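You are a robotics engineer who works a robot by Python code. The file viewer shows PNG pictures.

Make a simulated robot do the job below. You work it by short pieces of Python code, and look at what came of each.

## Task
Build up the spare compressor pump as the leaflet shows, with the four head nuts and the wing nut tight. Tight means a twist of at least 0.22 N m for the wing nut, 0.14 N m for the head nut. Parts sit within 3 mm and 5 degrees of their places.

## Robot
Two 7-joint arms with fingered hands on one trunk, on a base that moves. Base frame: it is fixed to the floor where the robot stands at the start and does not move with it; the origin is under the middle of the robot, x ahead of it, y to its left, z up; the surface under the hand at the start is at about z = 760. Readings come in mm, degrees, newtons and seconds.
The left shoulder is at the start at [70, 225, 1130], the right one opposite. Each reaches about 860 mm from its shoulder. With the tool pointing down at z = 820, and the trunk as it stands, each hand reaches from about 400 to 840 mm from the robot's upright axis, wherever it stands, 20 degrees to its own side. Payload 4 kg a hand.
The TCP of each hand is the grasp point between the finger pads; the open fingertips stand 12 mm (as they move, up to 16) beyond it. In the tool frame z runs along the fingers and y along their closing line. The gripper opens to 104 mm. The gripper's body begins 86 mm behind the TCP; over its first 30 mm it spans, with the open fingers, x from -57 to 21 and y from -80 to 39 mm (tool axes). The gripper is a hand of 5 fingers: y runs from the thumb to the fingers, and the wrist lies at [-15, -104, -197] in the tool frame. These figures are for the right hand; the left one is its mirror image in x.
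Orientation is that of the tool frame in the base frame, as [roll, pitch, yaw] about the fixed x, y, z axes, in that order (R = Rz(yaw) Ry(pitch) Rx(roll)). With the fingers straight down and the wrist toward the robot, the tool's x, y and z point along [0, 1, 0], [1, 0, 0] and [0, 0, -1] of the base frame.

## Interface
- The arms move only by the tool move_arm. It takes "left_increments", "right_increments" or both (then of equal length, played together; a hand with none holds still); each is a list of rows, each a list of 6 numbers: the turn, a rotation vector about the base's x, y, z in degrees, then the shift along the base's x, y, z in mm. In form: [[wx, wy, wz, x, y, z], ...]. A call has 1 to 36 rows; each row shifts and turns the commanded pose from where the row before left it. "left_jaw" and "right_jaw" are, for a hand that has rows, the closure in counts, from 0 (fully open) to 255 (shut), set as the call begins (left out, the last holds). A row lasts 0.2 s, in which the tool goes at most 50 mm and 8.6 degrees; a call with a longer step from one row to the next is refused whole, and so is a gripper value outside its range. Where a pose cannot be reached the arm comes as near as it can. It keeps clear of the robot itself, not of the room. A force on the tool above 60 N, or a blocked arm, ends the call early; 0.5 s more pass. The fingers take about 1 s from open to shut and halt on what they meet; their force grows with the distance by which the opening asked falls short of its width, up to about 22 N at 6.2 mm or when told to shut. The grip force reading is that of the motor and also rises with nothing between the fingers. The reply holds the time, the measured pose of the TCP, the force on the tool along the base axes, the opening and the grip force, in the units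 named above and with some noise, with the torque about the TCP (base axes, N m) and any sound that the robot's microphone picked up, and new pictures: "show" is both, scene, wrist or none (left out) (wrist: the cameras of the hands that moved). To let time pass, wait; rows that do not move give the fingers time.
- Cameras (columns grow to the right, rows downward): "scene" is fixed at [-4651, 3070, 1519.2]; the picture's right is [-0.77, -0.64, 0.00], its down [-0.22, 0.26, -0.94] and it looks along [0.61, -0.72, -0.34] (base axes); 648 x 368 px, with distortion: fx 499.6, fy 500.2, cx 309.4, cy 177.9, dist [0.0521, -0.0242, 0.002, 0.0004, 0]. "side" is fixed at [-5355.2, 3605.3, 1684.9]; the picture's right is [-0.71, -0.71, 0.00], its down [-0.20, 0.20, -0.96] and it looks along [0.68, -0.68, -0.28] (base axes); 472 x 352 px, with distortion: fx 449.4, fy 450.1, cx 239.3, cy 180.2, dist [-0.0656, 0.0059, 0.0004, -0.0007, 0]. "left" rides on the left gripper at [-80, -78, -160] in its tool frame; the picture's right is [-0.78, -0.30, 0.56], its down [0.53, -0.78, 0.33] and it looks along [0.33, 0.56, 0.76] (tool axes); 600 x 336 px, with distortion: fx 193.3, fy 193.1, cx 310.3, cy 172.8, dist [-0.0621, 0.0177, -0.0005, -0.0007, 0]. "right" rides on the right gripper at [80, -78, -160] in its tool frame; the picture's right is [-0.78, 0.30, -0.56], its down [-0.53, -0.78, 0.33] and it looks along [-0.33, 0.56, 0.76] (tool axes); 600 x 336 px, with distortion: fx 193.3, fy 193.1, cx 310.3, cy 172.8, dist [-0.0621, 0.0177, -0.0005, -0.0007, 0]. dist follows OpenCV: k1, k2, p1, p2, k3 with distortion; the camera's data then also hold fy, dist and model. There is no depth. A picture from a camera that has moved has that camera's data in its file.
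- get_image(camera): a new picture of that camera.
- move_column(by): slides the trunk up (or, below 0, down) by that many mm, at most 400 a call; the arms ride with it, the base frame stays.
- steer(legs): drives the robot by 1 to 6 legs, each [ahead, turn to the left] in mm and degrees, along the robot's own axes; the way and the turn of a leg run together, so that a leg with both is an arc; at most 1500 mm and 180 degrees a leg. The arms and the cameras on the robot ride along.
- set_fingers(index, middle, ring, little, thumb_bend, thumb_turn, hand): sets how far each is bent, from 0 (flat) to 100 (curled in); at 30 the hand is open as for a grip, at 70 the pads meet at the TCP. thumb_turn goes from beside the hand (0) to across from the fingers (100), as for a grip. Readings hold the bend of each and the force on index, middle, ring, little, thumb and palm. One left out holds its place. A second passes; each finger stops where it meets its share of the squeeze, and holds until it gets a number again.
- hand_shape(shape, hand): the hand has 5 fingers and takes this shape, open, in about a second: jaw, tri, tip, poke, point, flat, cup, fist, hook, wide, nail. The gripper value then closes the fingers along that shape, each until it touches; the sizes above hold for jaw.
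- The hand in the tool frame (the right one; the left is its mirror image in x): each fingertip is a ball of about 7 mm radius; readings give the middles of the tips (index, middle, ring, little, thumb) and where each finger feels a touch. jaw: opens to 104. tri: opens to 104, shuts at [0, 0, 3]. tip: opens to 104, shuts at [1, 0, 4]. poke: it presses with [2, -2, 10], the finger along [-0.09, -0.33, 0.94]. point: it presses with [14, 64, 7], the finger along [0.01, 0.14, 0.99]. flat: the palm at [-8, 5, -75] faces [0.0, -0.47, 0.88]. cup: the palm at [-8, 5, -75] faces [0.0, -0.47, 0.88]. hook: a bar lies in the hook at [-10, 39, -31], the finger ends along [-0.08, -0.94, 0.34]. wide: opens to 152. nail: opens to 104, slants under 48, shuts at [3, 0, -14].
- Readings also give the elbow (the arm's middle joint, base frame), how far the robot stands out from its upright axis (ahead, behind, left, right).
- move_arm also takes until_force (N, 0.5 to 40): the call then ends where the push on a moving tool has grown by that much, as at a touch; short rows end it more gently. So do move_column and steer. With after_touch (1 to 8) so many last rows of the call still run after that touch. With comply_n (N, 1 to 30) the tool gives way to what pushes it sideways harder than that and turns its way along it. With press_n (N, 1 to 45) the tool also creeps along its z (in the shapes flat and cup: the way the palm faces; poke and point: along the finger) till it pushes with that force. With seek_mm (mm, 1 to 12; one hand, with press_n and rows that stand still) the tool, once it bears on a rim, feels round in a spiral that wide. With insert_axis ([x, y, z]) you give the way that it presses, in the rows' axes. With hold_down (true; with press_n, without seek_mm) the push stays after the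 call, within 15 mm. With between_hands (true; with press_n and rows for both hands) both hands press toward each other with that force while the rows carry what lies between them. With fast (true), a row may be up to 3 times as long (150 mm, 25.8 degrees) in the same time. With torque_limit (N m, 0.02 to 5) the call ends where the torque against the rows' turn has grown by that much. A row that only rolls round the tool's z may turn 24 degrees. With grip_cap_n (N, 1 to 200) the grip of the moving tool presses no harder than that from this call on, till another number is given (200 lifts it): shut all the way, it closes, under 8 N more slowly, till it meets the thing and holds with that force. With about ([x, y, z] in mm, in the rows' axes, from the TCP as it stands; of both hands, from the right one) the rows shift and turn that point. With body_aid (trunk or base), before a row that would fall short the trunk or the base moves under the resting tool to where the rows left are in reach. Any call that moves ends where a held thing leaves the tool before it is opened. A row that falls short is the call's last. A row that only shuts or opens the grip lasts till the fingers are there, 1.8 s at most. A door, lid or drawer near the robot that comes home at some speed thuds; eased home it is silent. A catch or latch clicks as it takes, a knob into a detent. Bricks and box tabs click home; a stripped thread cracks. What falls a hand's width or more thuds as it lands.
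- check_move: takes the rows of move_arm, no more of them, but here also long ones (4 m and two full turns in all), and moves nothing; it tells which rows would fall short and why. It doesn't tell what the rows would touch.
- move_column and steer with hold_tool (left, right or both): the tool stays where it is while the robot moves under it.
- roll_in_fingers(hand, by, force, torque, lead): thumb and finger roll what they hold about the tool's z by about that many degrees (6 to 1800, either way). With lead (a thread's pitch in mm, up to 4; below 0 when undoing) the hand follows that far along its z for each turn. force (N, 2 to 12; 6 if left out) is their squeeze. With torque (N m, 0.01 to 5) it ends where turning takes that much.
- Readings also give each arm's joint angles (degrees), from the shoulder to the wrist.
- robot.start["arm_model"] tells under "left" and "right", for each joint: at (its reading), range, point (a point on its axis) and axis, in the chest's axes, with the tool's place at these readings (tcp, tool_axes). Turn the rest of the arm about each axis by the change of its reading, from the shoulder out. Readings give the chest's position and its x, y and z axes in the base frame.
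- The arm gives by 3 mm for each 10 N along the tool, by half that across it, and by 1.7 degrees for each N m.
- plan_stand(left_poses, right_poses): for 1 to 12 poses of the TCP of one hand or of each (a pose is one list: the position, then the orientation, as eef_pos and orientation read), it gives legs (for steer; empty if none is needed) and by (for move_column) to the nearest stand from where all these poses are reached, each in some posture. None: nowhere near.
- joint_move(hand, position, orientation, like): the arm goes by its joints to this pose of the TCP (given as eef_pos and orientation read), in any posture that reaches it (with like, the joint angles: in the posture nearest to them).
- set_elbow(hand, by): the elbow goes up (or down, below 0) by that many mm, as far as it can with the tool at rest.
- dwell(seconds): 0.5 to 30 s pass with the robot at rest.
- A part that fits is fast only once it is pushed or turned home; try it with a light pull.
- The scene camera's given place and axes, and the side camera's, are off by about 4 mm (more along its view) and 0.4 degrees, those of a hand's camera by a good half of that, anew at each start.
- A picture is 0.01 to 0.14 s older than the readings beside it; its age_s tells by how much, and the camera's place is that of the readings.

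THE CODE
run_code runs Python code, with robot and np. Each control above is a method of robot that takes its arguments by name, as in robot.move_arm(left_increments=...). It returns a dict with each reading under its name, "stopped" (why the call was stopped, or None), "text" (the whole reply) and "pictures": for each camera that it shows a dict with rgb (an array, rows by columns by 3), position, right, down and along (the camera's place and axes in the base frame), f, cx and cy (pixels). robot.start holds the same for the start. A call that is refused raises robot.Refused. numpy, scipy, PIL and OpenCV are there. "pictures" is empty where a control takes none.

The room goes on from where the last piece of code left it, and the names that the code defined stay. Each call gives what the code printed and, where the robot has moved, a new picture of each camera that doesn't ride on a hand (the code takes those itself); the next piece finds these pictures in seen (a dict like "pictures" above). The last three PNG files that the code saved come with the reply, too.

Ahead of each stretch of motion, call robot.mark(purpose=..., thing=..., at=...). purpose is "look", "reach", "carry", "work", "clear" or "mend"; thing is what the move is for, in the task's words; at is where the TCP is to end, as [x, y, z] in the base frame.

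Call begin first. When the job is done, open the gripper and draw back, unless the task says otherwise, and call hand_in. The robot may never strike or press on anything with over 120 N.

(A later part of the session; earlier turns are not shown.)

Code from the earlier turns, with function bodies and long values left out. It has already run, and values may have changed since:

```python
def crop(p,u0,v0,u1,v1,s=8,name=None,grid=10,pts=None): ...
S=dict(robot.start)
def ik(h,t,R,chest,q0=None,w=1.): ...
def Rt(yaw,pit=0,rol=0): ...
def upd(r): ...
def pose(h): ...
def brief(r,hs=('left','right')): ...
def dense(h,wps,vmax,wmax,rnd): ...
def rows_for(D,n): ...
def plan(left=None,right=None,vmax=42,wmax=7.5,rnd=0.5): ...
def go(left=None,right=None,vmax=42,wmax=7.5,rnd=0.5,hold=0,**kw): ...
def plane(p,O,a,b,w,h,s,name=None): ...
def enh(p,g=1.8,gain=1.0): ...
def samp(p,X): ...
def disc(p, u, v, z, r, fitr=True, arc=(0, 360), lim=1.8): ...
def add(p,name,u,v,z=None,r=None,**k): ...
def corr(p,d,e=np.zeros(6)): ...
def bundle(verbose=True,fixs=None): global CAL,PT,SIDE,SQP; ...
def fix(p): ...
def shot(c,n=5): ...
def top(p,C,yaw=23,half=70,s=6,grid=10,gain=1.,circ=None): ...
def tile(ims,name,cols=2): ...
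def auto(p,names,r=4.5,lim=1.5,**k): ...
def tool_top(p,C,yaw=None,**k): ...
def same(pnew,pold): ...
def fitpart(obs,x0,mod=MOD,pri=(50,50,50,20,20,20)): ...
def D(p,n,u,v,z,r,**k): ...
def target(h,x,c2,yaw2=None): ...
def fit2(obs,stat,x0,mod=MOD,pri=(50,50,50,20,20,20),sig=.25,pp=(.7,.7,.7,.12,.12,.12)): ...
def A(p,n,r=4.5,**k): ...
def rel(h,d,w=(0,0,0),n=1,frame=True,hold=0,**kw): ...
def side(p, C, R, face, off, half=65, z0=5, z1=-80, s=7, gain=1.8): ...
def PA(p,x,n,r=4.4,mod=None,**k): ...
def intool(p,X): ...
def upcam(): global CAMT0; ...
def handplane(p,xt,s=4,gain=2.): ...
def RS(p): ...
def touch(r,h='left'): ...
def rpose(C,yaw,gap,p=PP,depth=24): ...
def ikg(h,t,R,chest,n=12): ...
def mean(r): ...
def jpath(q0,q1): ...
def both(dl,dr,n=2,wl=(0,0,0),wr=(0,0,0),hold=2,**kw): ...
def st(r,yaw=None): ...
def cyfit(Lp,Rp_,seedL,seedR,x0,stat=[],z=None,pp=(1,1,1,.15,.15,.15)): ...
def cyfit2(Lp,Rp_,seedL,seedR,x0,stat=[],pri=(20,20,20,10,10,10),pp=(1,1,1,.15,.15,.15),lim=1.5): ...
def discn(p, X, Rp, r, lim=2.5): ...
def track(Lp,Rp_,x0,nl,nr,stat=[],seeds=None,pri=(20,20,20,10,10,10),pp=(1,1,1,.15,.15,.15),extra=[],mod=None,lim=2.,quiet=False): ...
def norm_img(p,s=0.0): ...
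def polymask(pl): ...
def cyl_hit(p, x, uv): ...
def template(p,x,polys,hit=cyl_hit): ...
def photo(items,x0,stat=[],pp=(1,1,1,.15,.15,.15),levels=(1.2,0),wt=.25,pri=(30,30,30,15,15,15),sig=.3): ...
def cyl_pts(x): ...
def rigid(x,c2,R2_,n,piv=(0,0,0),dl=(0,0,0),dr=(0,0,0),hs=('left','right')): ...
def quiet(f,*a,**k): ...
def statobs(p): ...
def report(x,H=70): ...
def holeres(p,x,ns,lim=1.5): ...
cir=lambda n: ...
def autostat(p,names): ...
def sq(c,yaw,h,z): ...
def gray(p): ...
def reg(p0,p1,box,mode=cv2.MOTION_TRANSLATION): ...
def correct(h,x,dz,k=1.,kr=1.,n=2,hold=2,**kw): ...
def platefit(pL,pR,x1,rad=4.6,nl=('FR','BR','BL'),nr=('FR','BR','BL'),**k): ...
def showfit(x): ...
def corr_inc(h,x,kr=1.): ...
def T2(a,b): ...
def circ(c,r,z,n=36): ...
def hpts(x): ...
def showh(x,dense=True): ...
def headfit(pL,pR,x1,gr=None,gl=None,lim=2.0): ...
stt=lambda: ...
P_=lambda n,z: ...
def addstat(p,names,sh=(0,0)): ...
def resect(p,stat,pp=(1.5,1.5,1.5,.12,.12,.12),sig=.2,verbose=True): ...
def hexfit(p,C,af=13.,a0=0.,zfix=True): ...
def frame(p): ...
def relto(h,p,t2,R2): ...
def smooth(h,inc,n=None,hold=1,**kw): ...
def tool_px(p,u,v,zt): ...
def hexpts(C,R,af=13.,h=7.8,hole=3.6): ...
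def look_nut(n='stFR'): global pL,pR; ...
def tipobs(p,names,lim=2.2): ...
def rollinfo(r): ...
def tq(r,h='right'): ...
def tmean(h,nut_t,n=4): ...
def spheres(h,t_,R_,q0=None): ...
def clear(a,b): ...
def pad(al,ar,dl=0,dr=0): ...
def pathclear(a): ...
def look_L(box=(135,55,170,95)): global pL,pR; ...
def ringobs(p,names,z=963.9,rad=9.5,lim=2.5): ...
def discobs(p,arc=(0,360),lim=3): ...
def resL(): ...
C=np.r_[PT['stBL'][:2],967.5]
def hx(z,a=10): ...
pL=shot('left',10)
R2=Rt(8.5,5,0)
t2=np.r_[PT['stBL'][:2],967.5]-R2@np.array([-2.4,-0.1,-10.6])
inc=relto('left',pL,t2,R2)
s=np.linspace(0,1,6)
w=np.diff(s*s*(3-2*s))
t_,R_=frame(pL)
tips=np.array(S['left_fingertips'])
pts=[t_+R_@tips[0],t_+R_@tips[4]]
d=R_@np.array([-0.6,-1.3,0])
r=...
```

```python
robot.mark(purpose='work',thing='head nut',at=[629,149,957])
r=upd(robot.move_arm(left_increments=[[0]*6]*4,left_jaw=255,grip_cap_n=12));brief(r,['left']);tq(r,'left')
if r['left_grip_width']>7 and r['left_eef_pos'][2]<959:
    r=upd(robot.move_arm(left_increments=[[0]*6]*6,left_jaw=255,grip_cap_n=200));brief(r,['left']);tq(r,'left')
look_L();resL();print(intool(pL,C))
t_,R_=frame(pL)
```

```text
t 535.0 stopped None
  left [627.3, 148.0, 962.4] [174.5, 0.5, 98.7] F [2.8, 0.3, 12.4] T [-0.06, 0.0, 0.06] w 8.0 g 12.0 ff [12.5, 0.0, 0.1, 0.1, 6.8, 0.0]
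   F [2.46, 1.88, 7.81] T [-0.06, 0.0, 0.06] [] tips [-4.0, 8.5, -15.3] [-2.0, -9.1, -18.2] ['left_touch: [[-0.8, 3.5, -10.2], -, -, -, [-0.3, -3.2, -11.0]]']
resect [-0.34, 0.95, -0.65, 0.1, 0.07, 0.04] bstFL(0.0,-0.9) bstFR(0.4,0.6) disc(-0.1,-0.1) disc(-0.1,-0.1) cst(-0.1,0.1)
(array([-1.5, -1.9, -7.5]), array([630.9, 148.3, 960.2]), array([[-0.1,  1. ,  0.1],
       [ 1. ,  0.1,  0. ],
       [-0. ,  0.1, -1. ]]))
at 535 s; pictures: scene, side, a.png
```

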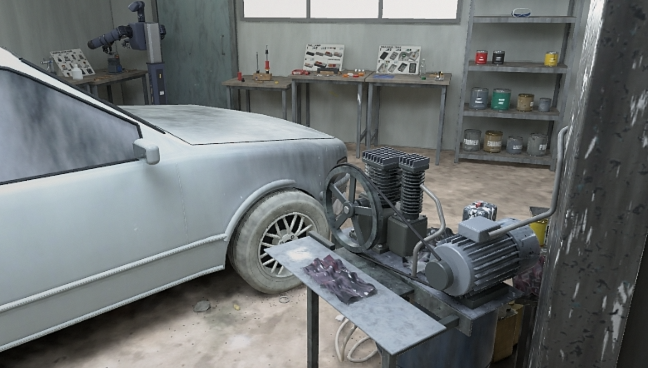

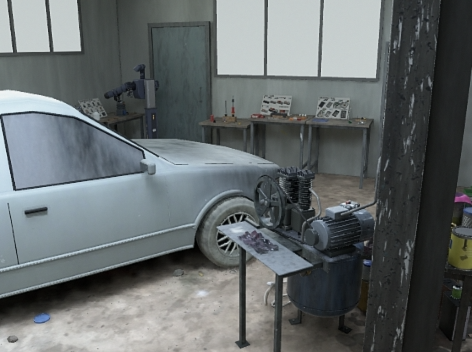

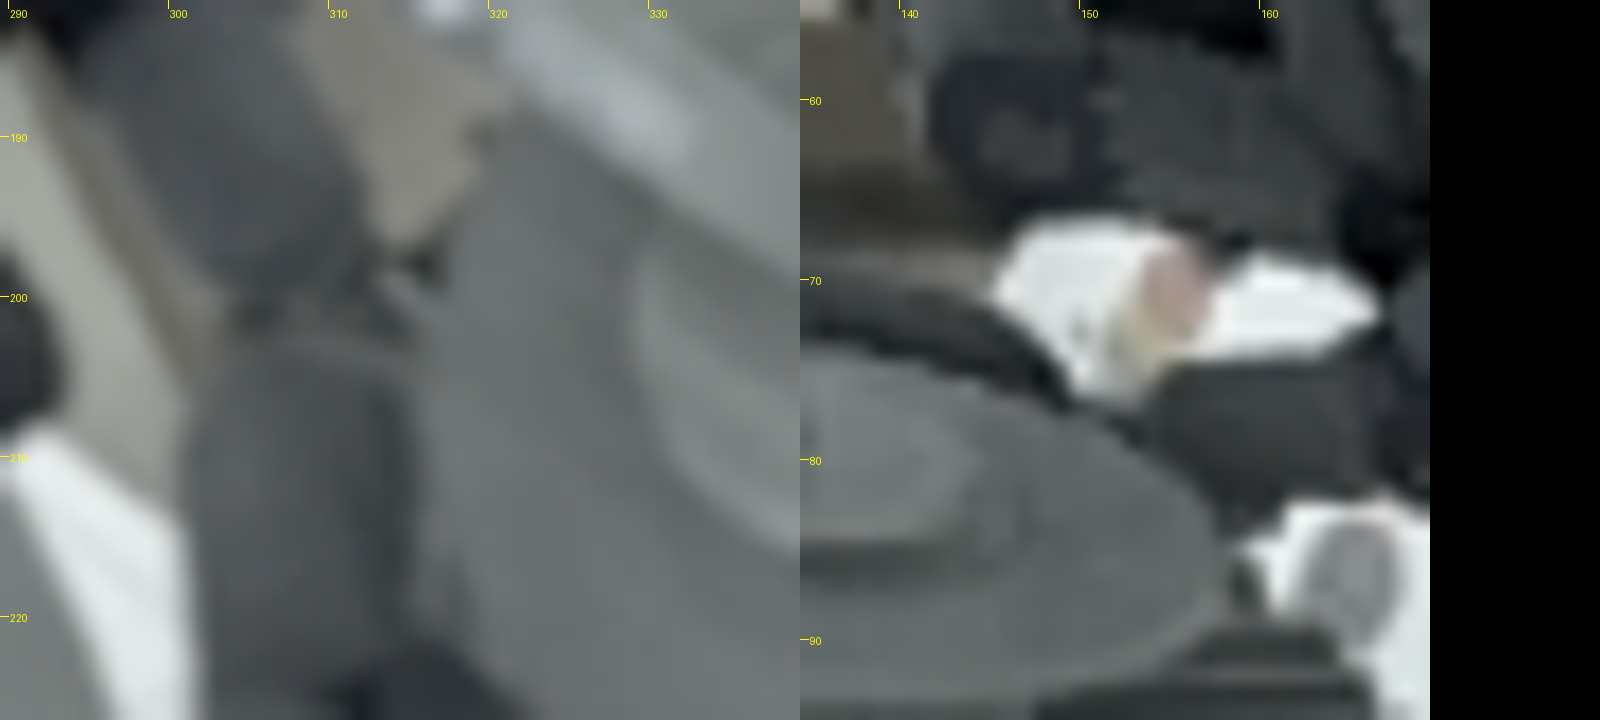

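```python
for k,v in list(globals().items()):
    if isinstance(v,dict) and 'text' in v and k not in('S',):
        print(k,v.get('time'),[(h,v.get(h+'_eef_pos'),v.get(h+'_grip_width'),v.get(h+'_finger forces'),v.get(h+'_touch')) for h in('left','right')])
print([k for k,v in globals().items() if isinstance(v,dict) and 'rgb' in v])
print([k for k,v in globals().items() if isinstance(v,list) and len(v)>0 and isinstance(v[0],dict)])
import os;print(sorted(os.listdir('.')))
pL=shot('left',16);resL()
crop(enh(pL,1.6,1.1),380,170,470,250,12,'a.png',pts=[np.r_[PT['stFR'][:2],z] for z in (963.9,970.6,977.35)])
print(hexfit(pL,np.r_[PT['stFR'][:2],970.6],a0=10))
```

```text
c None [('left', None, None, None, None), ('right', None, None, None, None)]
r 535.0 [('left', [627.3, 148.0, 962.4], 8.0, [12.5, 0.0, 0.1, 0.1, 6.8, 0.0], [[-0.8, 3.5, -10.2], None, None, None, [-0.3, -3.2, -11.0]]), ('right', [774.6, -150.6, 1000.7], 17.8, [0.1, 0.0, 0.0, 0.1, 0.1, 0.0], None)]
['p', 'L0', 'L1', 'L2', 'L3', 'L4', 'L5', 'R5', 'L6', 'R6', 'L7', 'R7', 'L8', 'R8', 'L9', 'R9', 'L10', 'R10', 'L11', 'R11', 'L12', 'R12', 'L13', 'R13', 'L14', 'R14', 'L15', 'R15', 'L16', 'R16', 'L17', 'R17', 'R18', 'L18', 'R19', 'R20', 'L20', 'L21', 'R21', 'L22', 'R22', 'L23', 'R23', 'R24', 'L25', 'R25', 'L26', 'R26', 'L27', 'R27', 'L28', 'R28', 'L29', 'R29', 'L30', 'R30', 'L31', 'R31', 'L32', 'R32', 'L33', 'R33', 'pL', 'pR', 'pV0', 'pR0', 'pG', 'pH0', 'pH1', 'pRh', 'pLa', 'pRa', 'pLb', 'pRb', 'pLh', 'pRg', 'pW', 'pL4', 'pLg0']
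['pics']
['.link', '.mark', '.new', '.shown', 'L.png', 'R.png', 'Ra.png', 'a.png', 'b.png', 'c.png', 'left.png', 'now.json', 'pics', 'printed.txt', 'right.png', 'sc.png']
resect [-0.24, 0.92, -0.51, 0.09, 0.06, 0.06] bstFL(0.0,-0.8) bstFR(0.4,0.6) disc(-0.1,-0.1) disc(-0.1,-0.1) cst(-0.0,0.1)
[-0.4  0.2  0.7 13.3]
at 535 s; pictures: a.png
```

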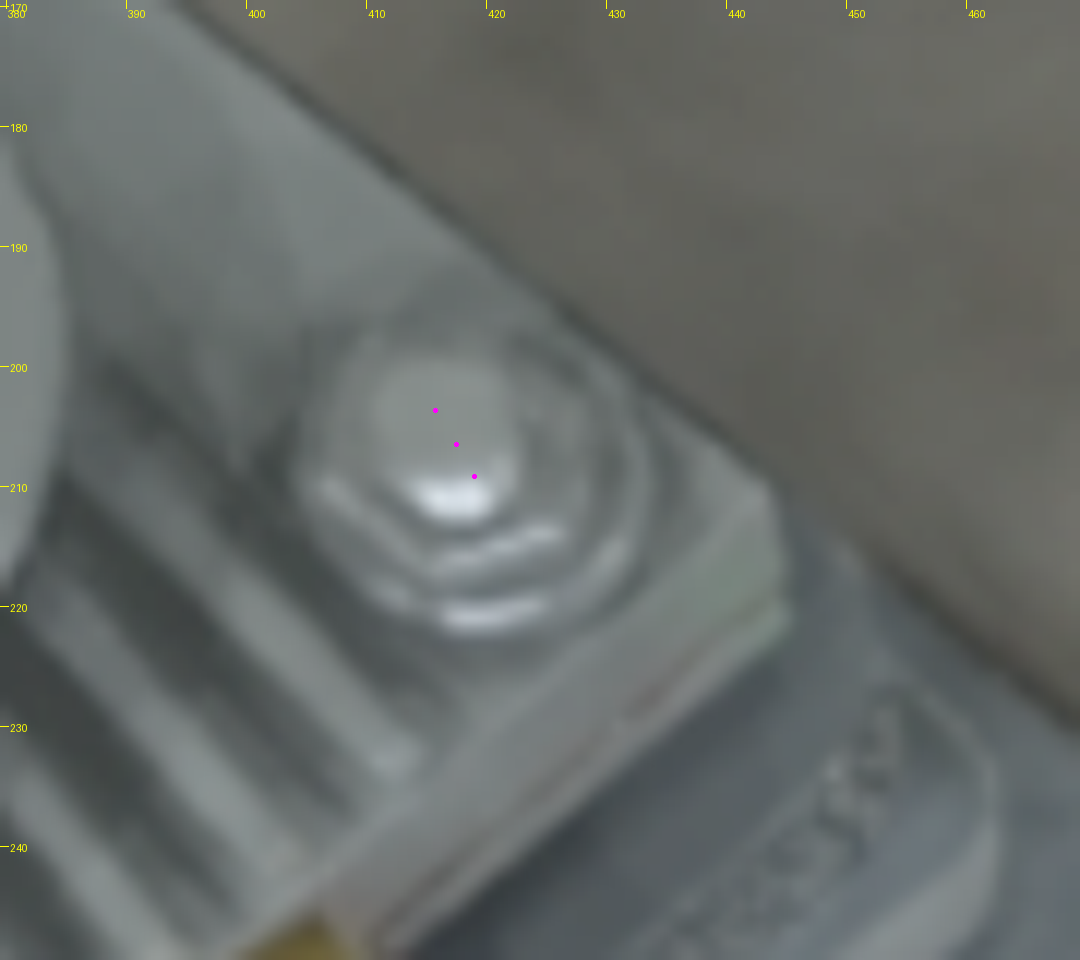

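```python
def log(r,h='left'):
    tp=r[h+'_fingertips'];tc=r.get(h+'_touch') or [None]*5
    print('t%.1f'%r['time'],r[h+'_eef_pos'],'yaw%.1f'%(r[h+'_orientation'][2]-90),'F',r.get(h+'_mean force') or r[h+'_contact_force'],'T',r[h+'_torque'],'w',r[h+'_grip_width'],'g',r[h+'_grip_force'],'ff',r[h+'_finger forces'][0],r[h+'_finger forces'][4],'tips',tp[0],tp[4],'touch',tc[0],tc[4],r['stopped'] or '')
    for l in r['text'].split('\n'):
        if 'sound' in l or 'squeeze' in l: print('   ',l)
robot.mark(purpose='mend',thing='head nut',at=[629,149,957])
r=upd(robot.move_arm(left_increments=[[0,0,0,0,0,0.1],[0,0,0,0,0,-0.1]]+[[0]*6]*2,left_jaw=218,grip_cap_n=200));log(r)
if r['left_eef_pos'][2]<958.5:
    for j in (227,235):
        r=upd(robot.move_arm(left_increments=[[0]*6]*3,left_jaw=j));log(r)
        if r['left_eef_pos'][2]>959.5: break
look_L();resL();print(intool(pL,C)[:2])
```

```text
t537.3 [626.8, 149.7, 954.0] yaw8.8 F [2.21, 0.46, 2.3] T [0.01, -0.03, 0.06] w 15.6 g 0.1 ff 0.7 0.0 tips [-2.5, 16.7, -12.4] [-3.5, -14.5, -14.8] touch [-1.0, 11.3, -8.0] None 
t538.7 [628.0, 148.2, 956.0] yaw8.7 F [2.49, 0.64, 5.59] T [-0.01, 0.0, 0.0] w 11.2 g 0.6 ff 0.1 0.0 tips [-2.9, 13.7, -14.6] [-3.0, -10.9, -17.1] touch None None 
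t539.9 [628.1, 146.5, 959.0] yaw8.8 F [1.83, -0.15, 8.57] T [-0.02, -0.02, -0.04] w 10.5 g 9.7 ff 0.1 0.0 tips [-3.5, 12.3, -14.9] [-2.8, -10.6, -17.0] touch None None 
resect [0.48, 0.28, -0.26, -0.01, -0.06, -0.19] bstFL(0.6,0.6) bstFR(-0.1,-0.1) disc(-0.3,-0.3) disc(-0.3,-0.3) cst(0.2,0.4)
(array([ -2.1,  -0.2, -10.8]), array([629.5, 148.6, 956.7]))
at 541 s; pictures: scene, side, a.png
```

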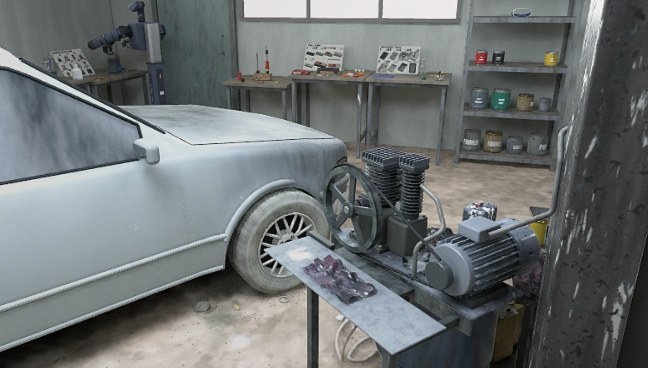

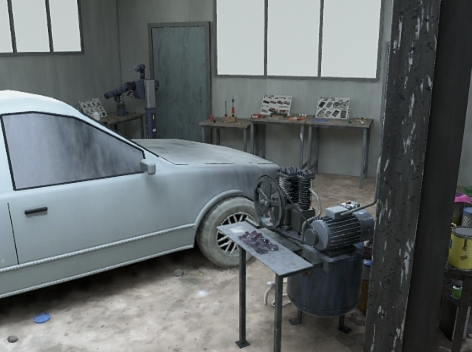

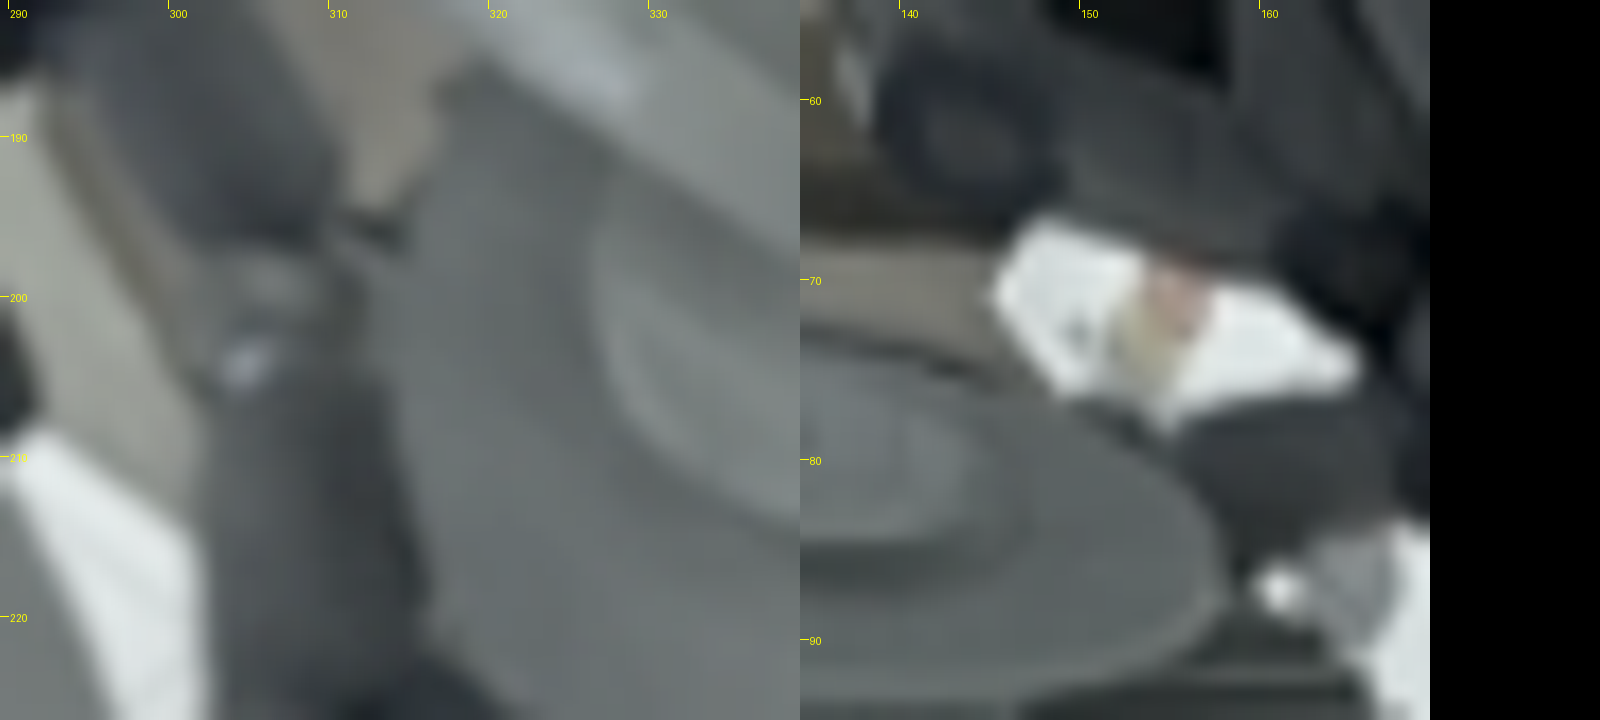

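```python
robot.mark(purpose='work',thing='head nut',at=[629,149,957])
for j in (243,251):
    r=upd(robot.move_arm(left_increments=[[0]*6]*3,left_jaw=j));log(r)
    if r['left_eef_pos'][2]>960.5 or r['left_grip_width']<7.5: break
look_L();resL();print(intool(pL,C)[:2]);t_,R_=frame(pL)
```

```text
t542.4 [630.3, 148.1, 957.0] yaw9.0 F [4.52, -0.27, 6.41] T [0.12, -0.52, 0.18] w 9.0 g 13.9 ff 0.1 0.1 tips [-4.8, 9.9, -15.3] [-1.8, -9.2, -15.5] touch None None 
t543.5 [628.4, 147.6, 956.9] yaw8.9 F [4.09, -0.79, 8.29] T [0.03, -0.05, 0.04] w 7.3 g 14.4 ff 5.2 12.7 tips [-3.9, 10.0, -14.9] [-2.8, -7.9, -15.8] touch [-1.9, 6.8, -8.4] [-2.8, -5.1, -14.2] 
resect [0.1, 0.44, -0.84, -0.15, -0.05, 0.09] bstFL(-1.1,0.6) bstFR(-0.4,-1.8) disc(0.5,0.3) disc(0.5,0.3) cst(0.0,-0.6)
(array([-1.7, -1.2, -9.9]), array([630.4, 148.5, 957.7]))
at 543 s; pictures: scene, side, a.png
```

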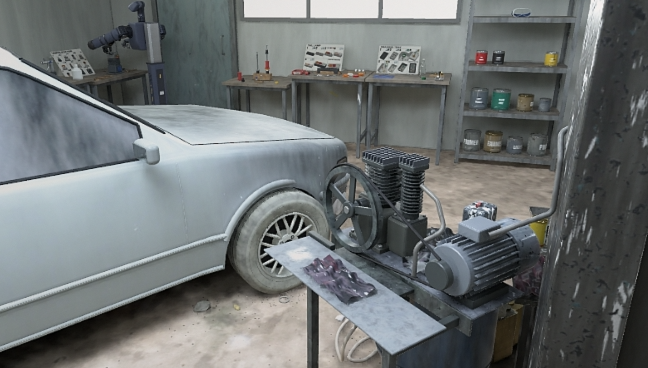

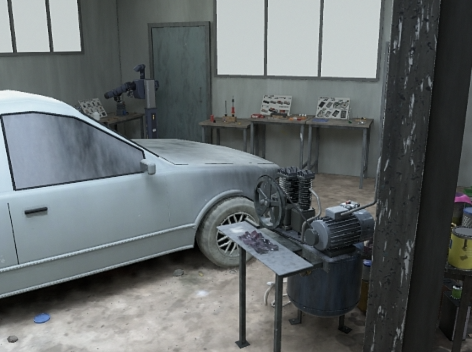

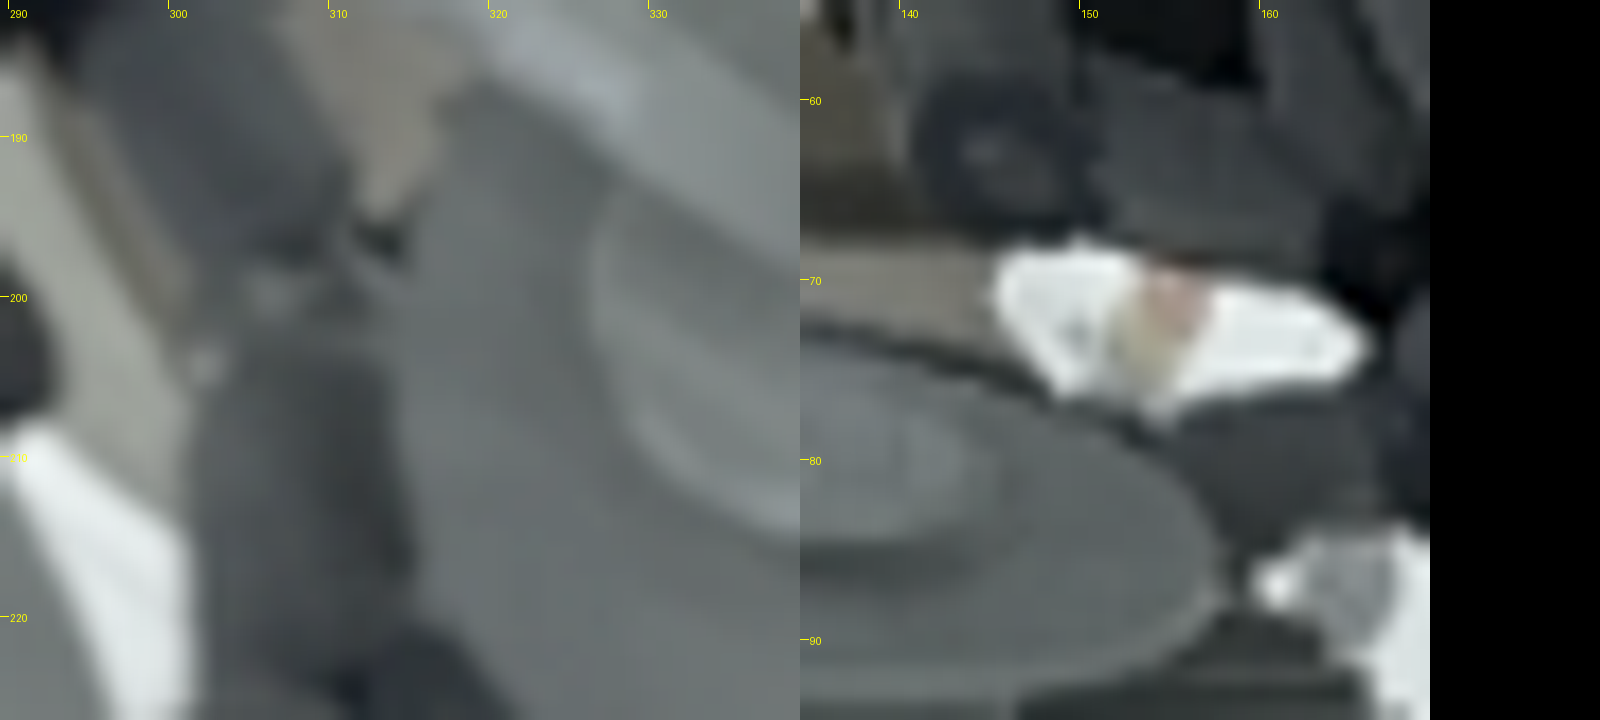

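```python
robot.mark(purpose='mend',thing='head nut',at=[629,149,958.5])
r=upd(robot.move_arm(left_increments=[[0]*6]+[[0,0,0,0,0,1.5]]*3+[[0]*6]*2,left_jaw=218));log(r)
pL=shot('left',10);resL();print(intool(pL,C)[:2]);t_,R_=frame(pL)
print(hexfit(pL,np.r_[PT['stBL'][:2],970.6],a0=8))
crop(enh(pL,1.9,1.2),285,175,335,235,16,'a.png',pts=hx(970.6,8.5)+[PT['stBL']])
print([robot.dwell(seconds=0.5)['left_eef_pos'] for i in range(1)])
```

```text
t546.7 [627.4, 148.7, 958.4] yaw8.8 F [-0.01, 0.02, 0.56] T [0.01, 0.03, 0.01] w 15.2 g 0.1 ff 0.4 0.0 tips [-2.5, 14.9, -12.9] [-2.3, -15.7, -13.9] touch None None 
resect [-0.51, 1.01, -0.55, -0.01, -0.08, -0.12] bstFL(0.3,0.5) bstFR(-0.0,-0.0) disc(-0.4,-0.3) disc(-0.4,-0.3) cst(0.3,0.3)
(array([-2.7,  1. , -9.4]), array([628. , 149.1, 958. ]))
[ 0.   0.1  0.9 12.2]
[[627.5, 148.5, 958.6]]
at 547 s; pictures: scene, side, a.png
```

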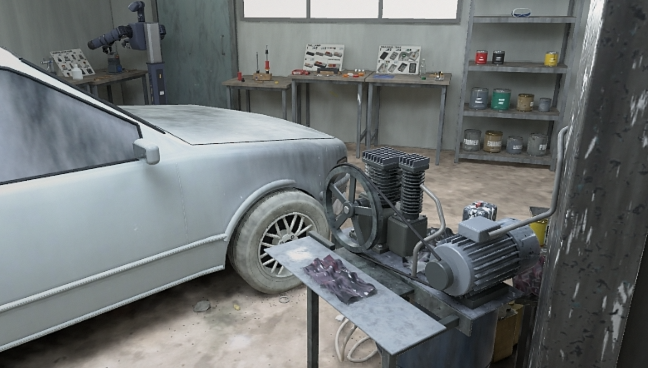

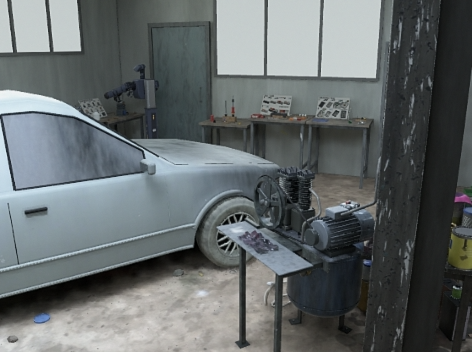

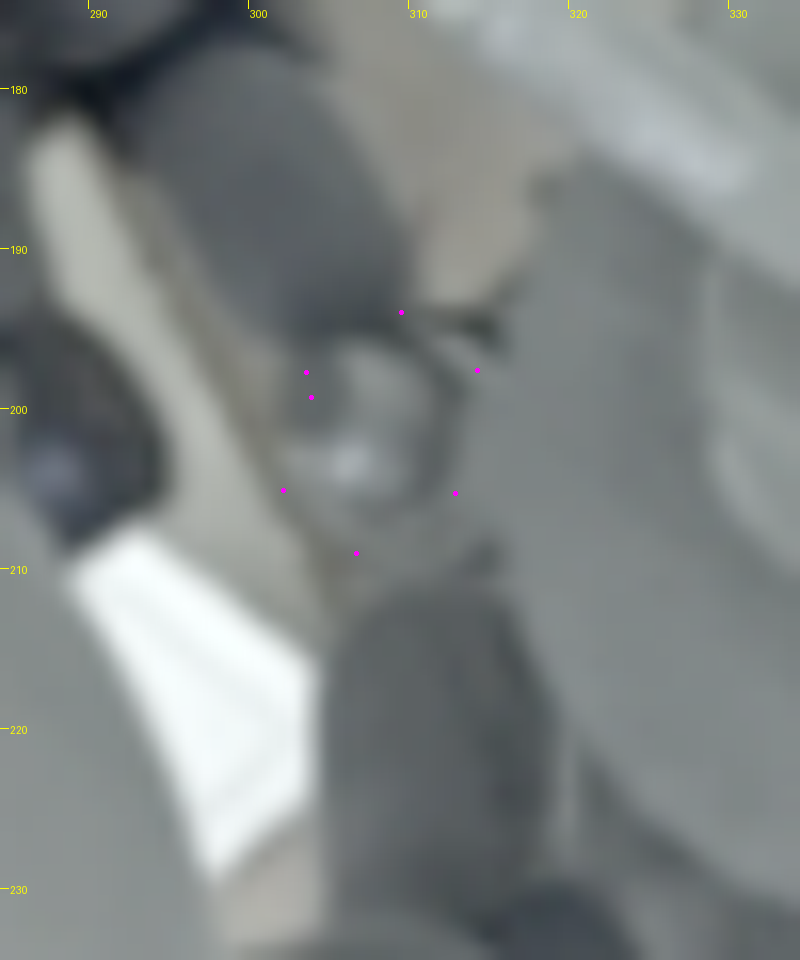

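```python
robot.mark(purpose='work',thing='head nut',at=[628,149,958.5])
for j in (227,235,243,251):
    r=upd(robot.move_arm(left_increments=[[0]*6]*3,left_jaw=j));log(r)
    if r['left_eef_pos'][2]>961 or r['left_grip_width']<7.5: break
look_L();resL();print(intool(pL,C)[:2]);t_,R_=frame(pL)
```

```text
t548.3 [628.1, 149.7, 958.1] yaw8.8 F [1.12, 0.29, 0.25] T [0.0, 0.01, -0.03] w 11.8 g 3.4 ff 3.8 2.6 tips [-2.6, 13.5, -13.9] [-2.6, -11.0, -16.8] touch [-0.9, 8.1, -10.0] [-1.0, -5.4, -11.5] 
t549.4 [628.3, 150.2, 958.2] yaw8.9 F [2.07, 1.07, 1.13] T [0.01, 0.0, 0.05] w 10.7 g 9.4 ff 8.9 6.5 tips [-4.1, 12.6, -13.1] [-3.2, -11.2, -15.8] touch [-1.4, 8.5, -9.1] [-0.2, -4.8, -10.4] 
t550.5 [627.4, 150.4, 958.6] yaw8.9 F [1.61, 1.88, 1.84] T [-0.02, 0.0, 0.04] w 9.5 g 17.2 ff 16.3 15.3 tips [-6.2, 11.9, -13.4] [-3.8, -10.3, -15.6] touch [-2.4, 7.2, -8.2] [-0.4, -4.7, -8.5] 
t551.3 [628.6, 148.8, 958.9] yaw8.7 F [2.1, 0.92, 2.42] T [-0.03, 0.03, -0.01] w 9.3 g 21.7 ff 21.5 19.1 tips [-3.9, 12.5, -13.1] [-1.5, -10.5, -16.2] touch [0.7, 7.9, -8.2] [1.9, -4.2, -9.1] 
resect [-0.71, 0.71, -1.18, -0.0, 0.04, 0.2] bstFL(-1.2,-0.6) bstFR(0.2,0.1) disc(0.1,0.3) disc(0.1,0.3) cst(-0.0,-0.3)
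(array([-2.3, -0. , -7.6]), array([629. , 148.9, 959.9]))
at 551 s; pictures: scene, side, a.png
```

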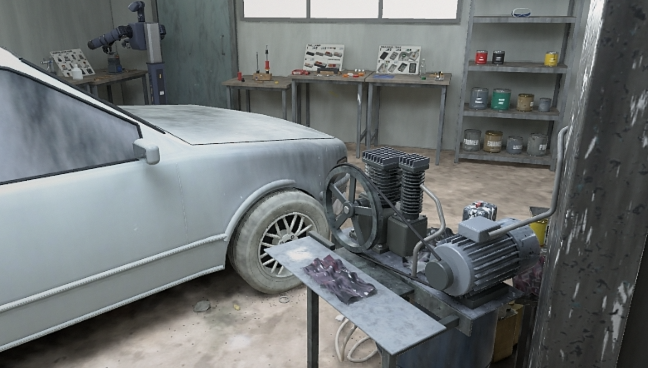

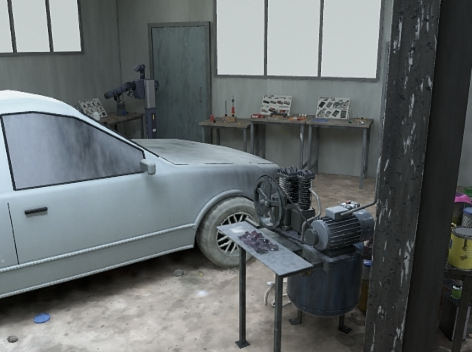

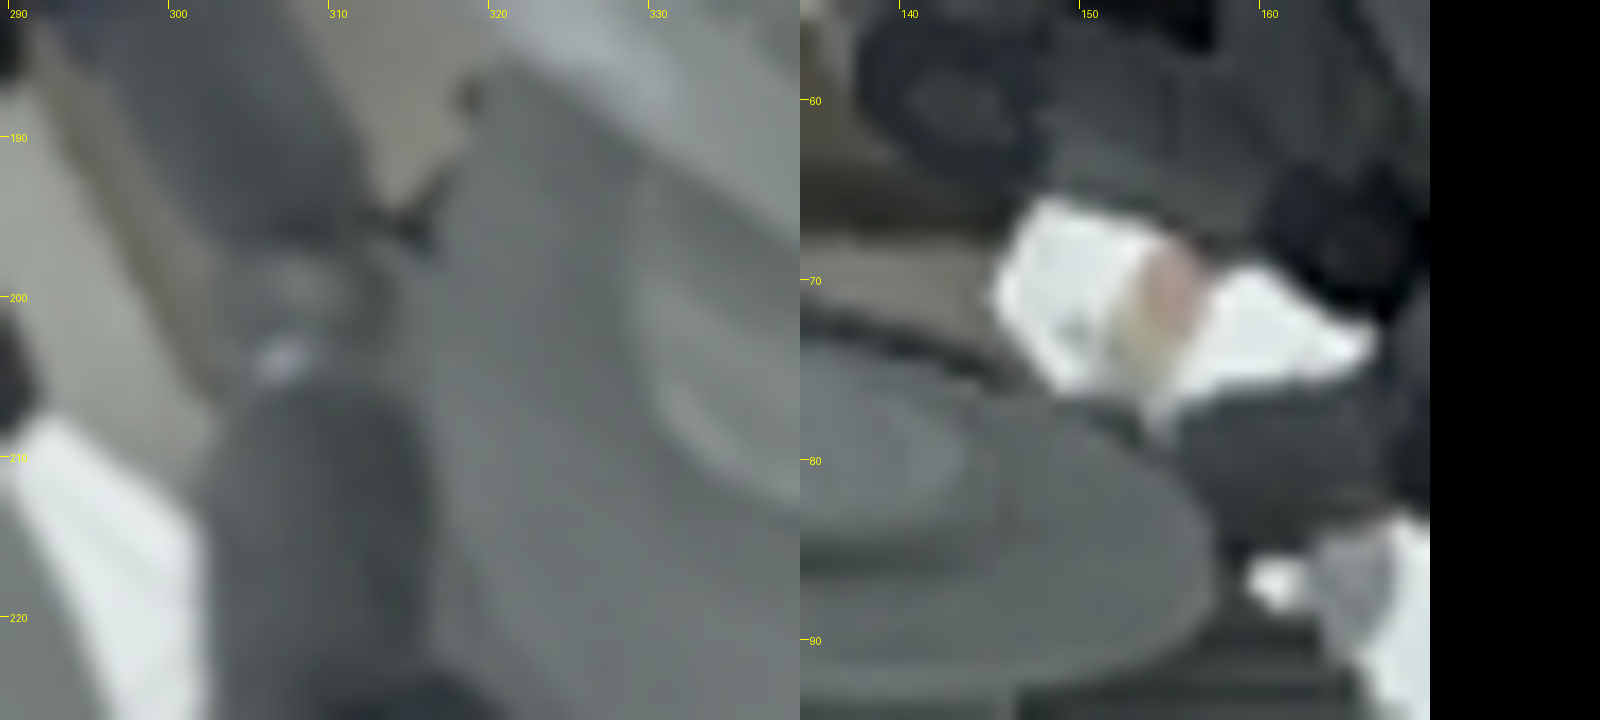

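```python
def tighten(h,nut_t,goal,maxturn,step=6.,zmax=961.5,wmin=7.5,dz=0.):
    tot=0
    while tot<maxturn:
        R=pose(h)[1];ab=R@np.array(nut_t)
        r=upd(robot.move_arm(**{h+'_increments':[[0,0,-step/2,0,0,dz/2]]*2+[[0]*6]*2},about=ab.round(2).tolist()));tot+=step
        F=np.array(r.get(h+'_mean force') or r[h+'_contact_force']);tn=r[h+'_torque'][2]-np.cross(ab/1000,F)[2]
        log(r,h);print('   turned',tot,'twist %.3f'%tn)
        if tn>=goal or r['stopped'] or r[h+'_eef_pos'][2]>zmax or r[h+'_grip_width']<wmin: break
    return r
nutL=np.array([-2.3,0.5,-8.6])
r=tighten('left',nutL,0.2,30)
look_L()
```

```text
t552.4 [628.4, 148.3, 962.1] yaw2.7 F [2.04, 1.03, 6.72] T [-0.02, -0.01, 0.03] w 6.2 g 21.7 ff 17.1 15.2 tips [-4.3, 9.6, -14.3] [-3.3, -8.0, -17.7] touch [-1.7, 5.6, -8.8] [-2.4, -3.5, -9.1] 
   turned 6.0 twist 0.025
at 552 s; pictures: scene, side, a.png
```

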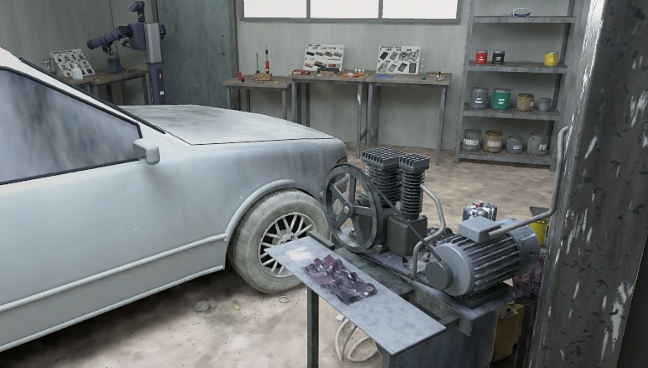

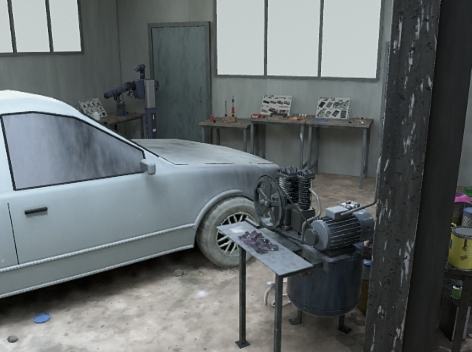

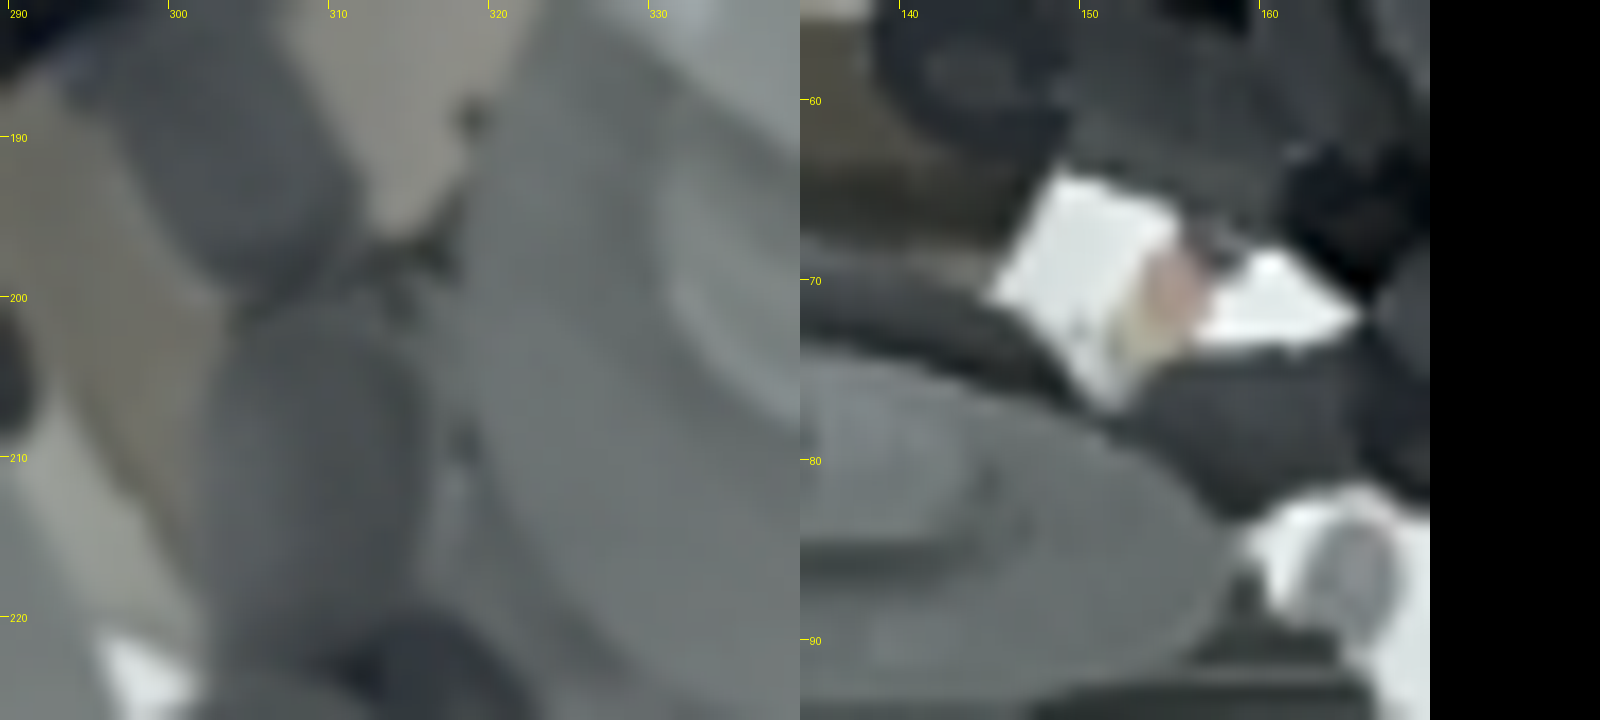

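```python
robot.mark(purpose='mend',thing='head nut',at=[628,149,958])
R=pose('left')[1];ab=(R@nutL).round(2).tolist()
r=upd(robot.move_arm(left_increments=[[0]*6]+[[0,0,3,0,0,-0.25]]*2+[[0]*6]*2,left_jaw=217,about=ab));log(r)
robot.mark(purpose='work',thing='head nut',at=[628,149,958])
for j,dz in ((227,0),(235,-2.),(243,-2.5),(243,0)):
    r=upd(robot.move_arm(left_increments=[[0]*6]+[[0,0,0,0,0,dz]]+[[0]*6]*3,left_jaw=j));log(r)
    if r['left_eef_pos'][2]>961 or r['left_grip_width']<7.5: break
look_L();resL();print(intool(pL,C)[:2]);t_,R_=frame(pL)
```

```text
t554.6 [627.1, 148.9, 957.3] yaw8.4 F [0.12, -0.3, -0.16] T [0.01, 0.02, -0.03] w 15.5 g 0.1 ff 0.1 0.0 tips [-3.0, 14.0, -12.4] [-2.2, -15.8, -15.5] touch None None 
t556.1 [627.4, 149.0, 957.7] yaw8.4 F [0.99, 0.31, 0.36] T [0.0, 0.01, -0.02] w 12.4 g 1.9 ff 1.7 0.3 tips [-2.8, 13.2, -13.2] [-2.5, -12.0, -15.7] touch [-3.3, 8.4, -12.5] None 
t557.8 [627.3, 148.8, 957.6] yaw8.4 F [1.78, 1.49, 3.92] T [-0.02, 0.01, 0.02] w 11.2 g 10.6 ff 10.1 8.3 tips [-2.8, 13.2, -13.2] [-2.8, -10.9, -16.0] touch [-0.2, 8.4, -10.4] [-0.4, -5.4, -10.2] 
t559.0 [626.3, 150.2, 956.9] yaw8.7 F [-0.07, 3.31, 8.08] T [-0.06, 0.0, 0.07] w 10.7 g 20.0 ff 18.9 18.5 tips [-6.5, 13.3, -13.9] [-3.4, -11.3, -15.9] touch [-2.6, 7.6, -9.8] [-0.1, -4.4, -8.2] 
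t560.1 [626.4, 150.2, 956.9] yaw8.7 F [-0.51, 4.07, 7.63] T [-0.06, 0.04, 0.11] w 10.7 g 20.4 ff 18.8 18.3 tips [-6.5, 13.3, -13.9] [-3.4, -11.3, -15.9] touch [-2.7, 8.0, -10.1] [0.9, -4.5, -8.7] 
resect [-0.24, -0.66, -1.57, -0.02, -0.08, 0.2] bstFL(-0.6,1.0) bstFR(-0.1,0.1) disc(0.0,-0.2) disc(0.0,-0.2) cst(0.4,-0.0)
(array([ -3.4,   0.6, -10. ]), array([628.4, 149.8, 957.5]))
at 560 s; pictures: scene, side, a.png
```

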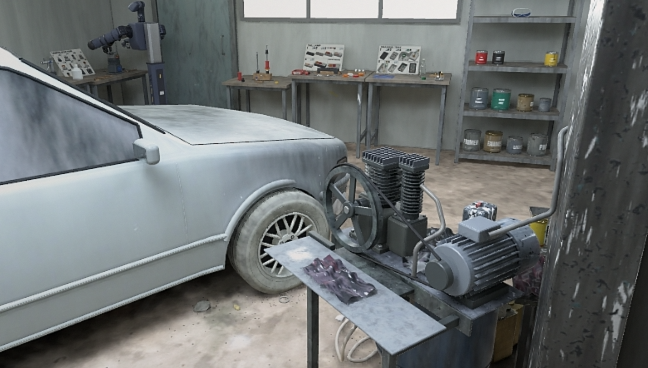

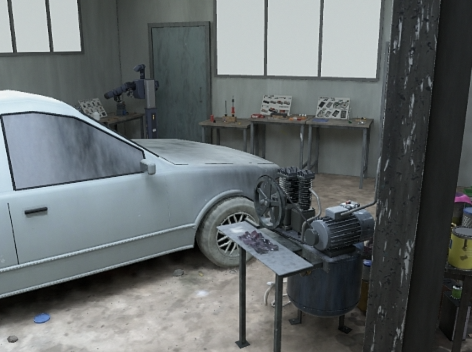

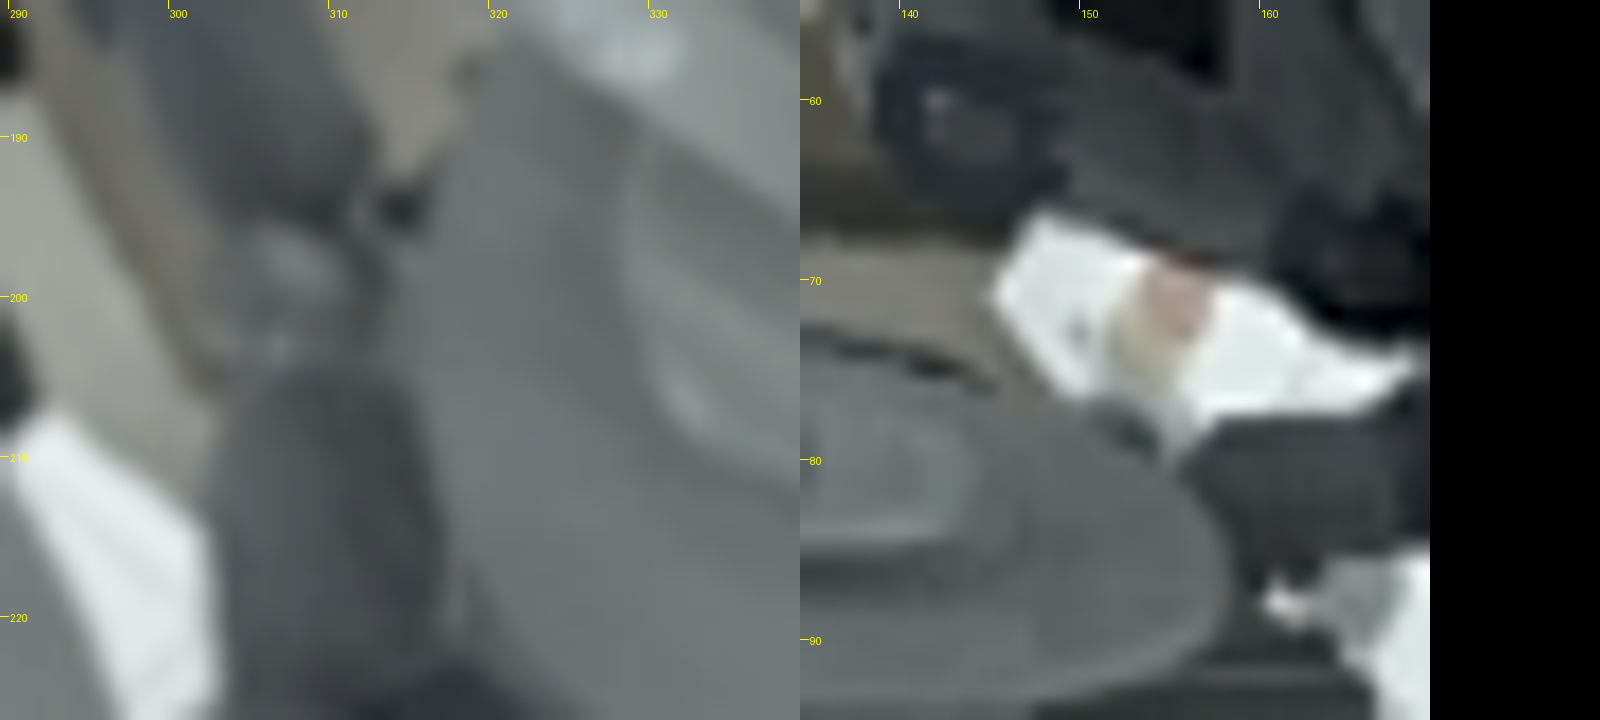

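```python
nutL=np.array([-3.2,0.8,-10.])
r=tighten('left',nutL,0.2,24,step=4.,zmax=960.,wmin=8.5)
look_L()
```

```text
t561.0 [626.6, 150.4, 956.9] yaw4.8 F [0.31, 3.75, 7.72] T [-0.05, 0.02, 0.08] w 10.7 g 20.1 ff 18.7 18.6 tips [-6.5, 13.3, -13.9] [-3.4, -11.3, -15.9] touch [-4.3, 7.3, -9.3] [-1.7, -4.9, -9.6] 
   turned 4.0 twist 0.078
t561.9 [628.8, 151.1, 958.4] yaw0.7 F [-0.49, 3.08, 7.7] T [-0.06, 0.01, 0.11] w 10.7 g 20.8 ff 18.7 18.8 tips [-6.5, 13.3, -13.9] [-3.4, -11.3, -17.7] touch [-4.8, 7.6, -10.1] [-1.2, -5.2, -8.7] 
   turned 8.0 twist 0.111
t562.8 [629.0, 151.2, 958.4] yaw-3.3 F [-0.19, 3.85, 8.04] T [-0.02, 0.03, 0.08] w 10.7 g 20.4 ff 18.7 19.2 tips [-6.5, 13.3, -13.9] [-4.0, -10.6, -16.5] touch [-5.6, 8.3, -9.8] [-1.5, -5.1, -9.1] 
   turned 12.0 twist 0.081
t564.1 [628.6, 148.7, 956.1] yaw-7.3 F [-0.22, 2.13, 4.58] T [-0.23, 0.09, 0.0] w 5.9 g 8.7 ff 3.6 3.6 tips [-3.3, 10.1, -14.2] [-4.1, -7.7, -17.2] touch [-1.7, 5.4, -9.6] [-2.9, -2.3, -8.6] 
   turned 16.0 twist 0.001
at 564 s; pictures: scene, side, a.png
```

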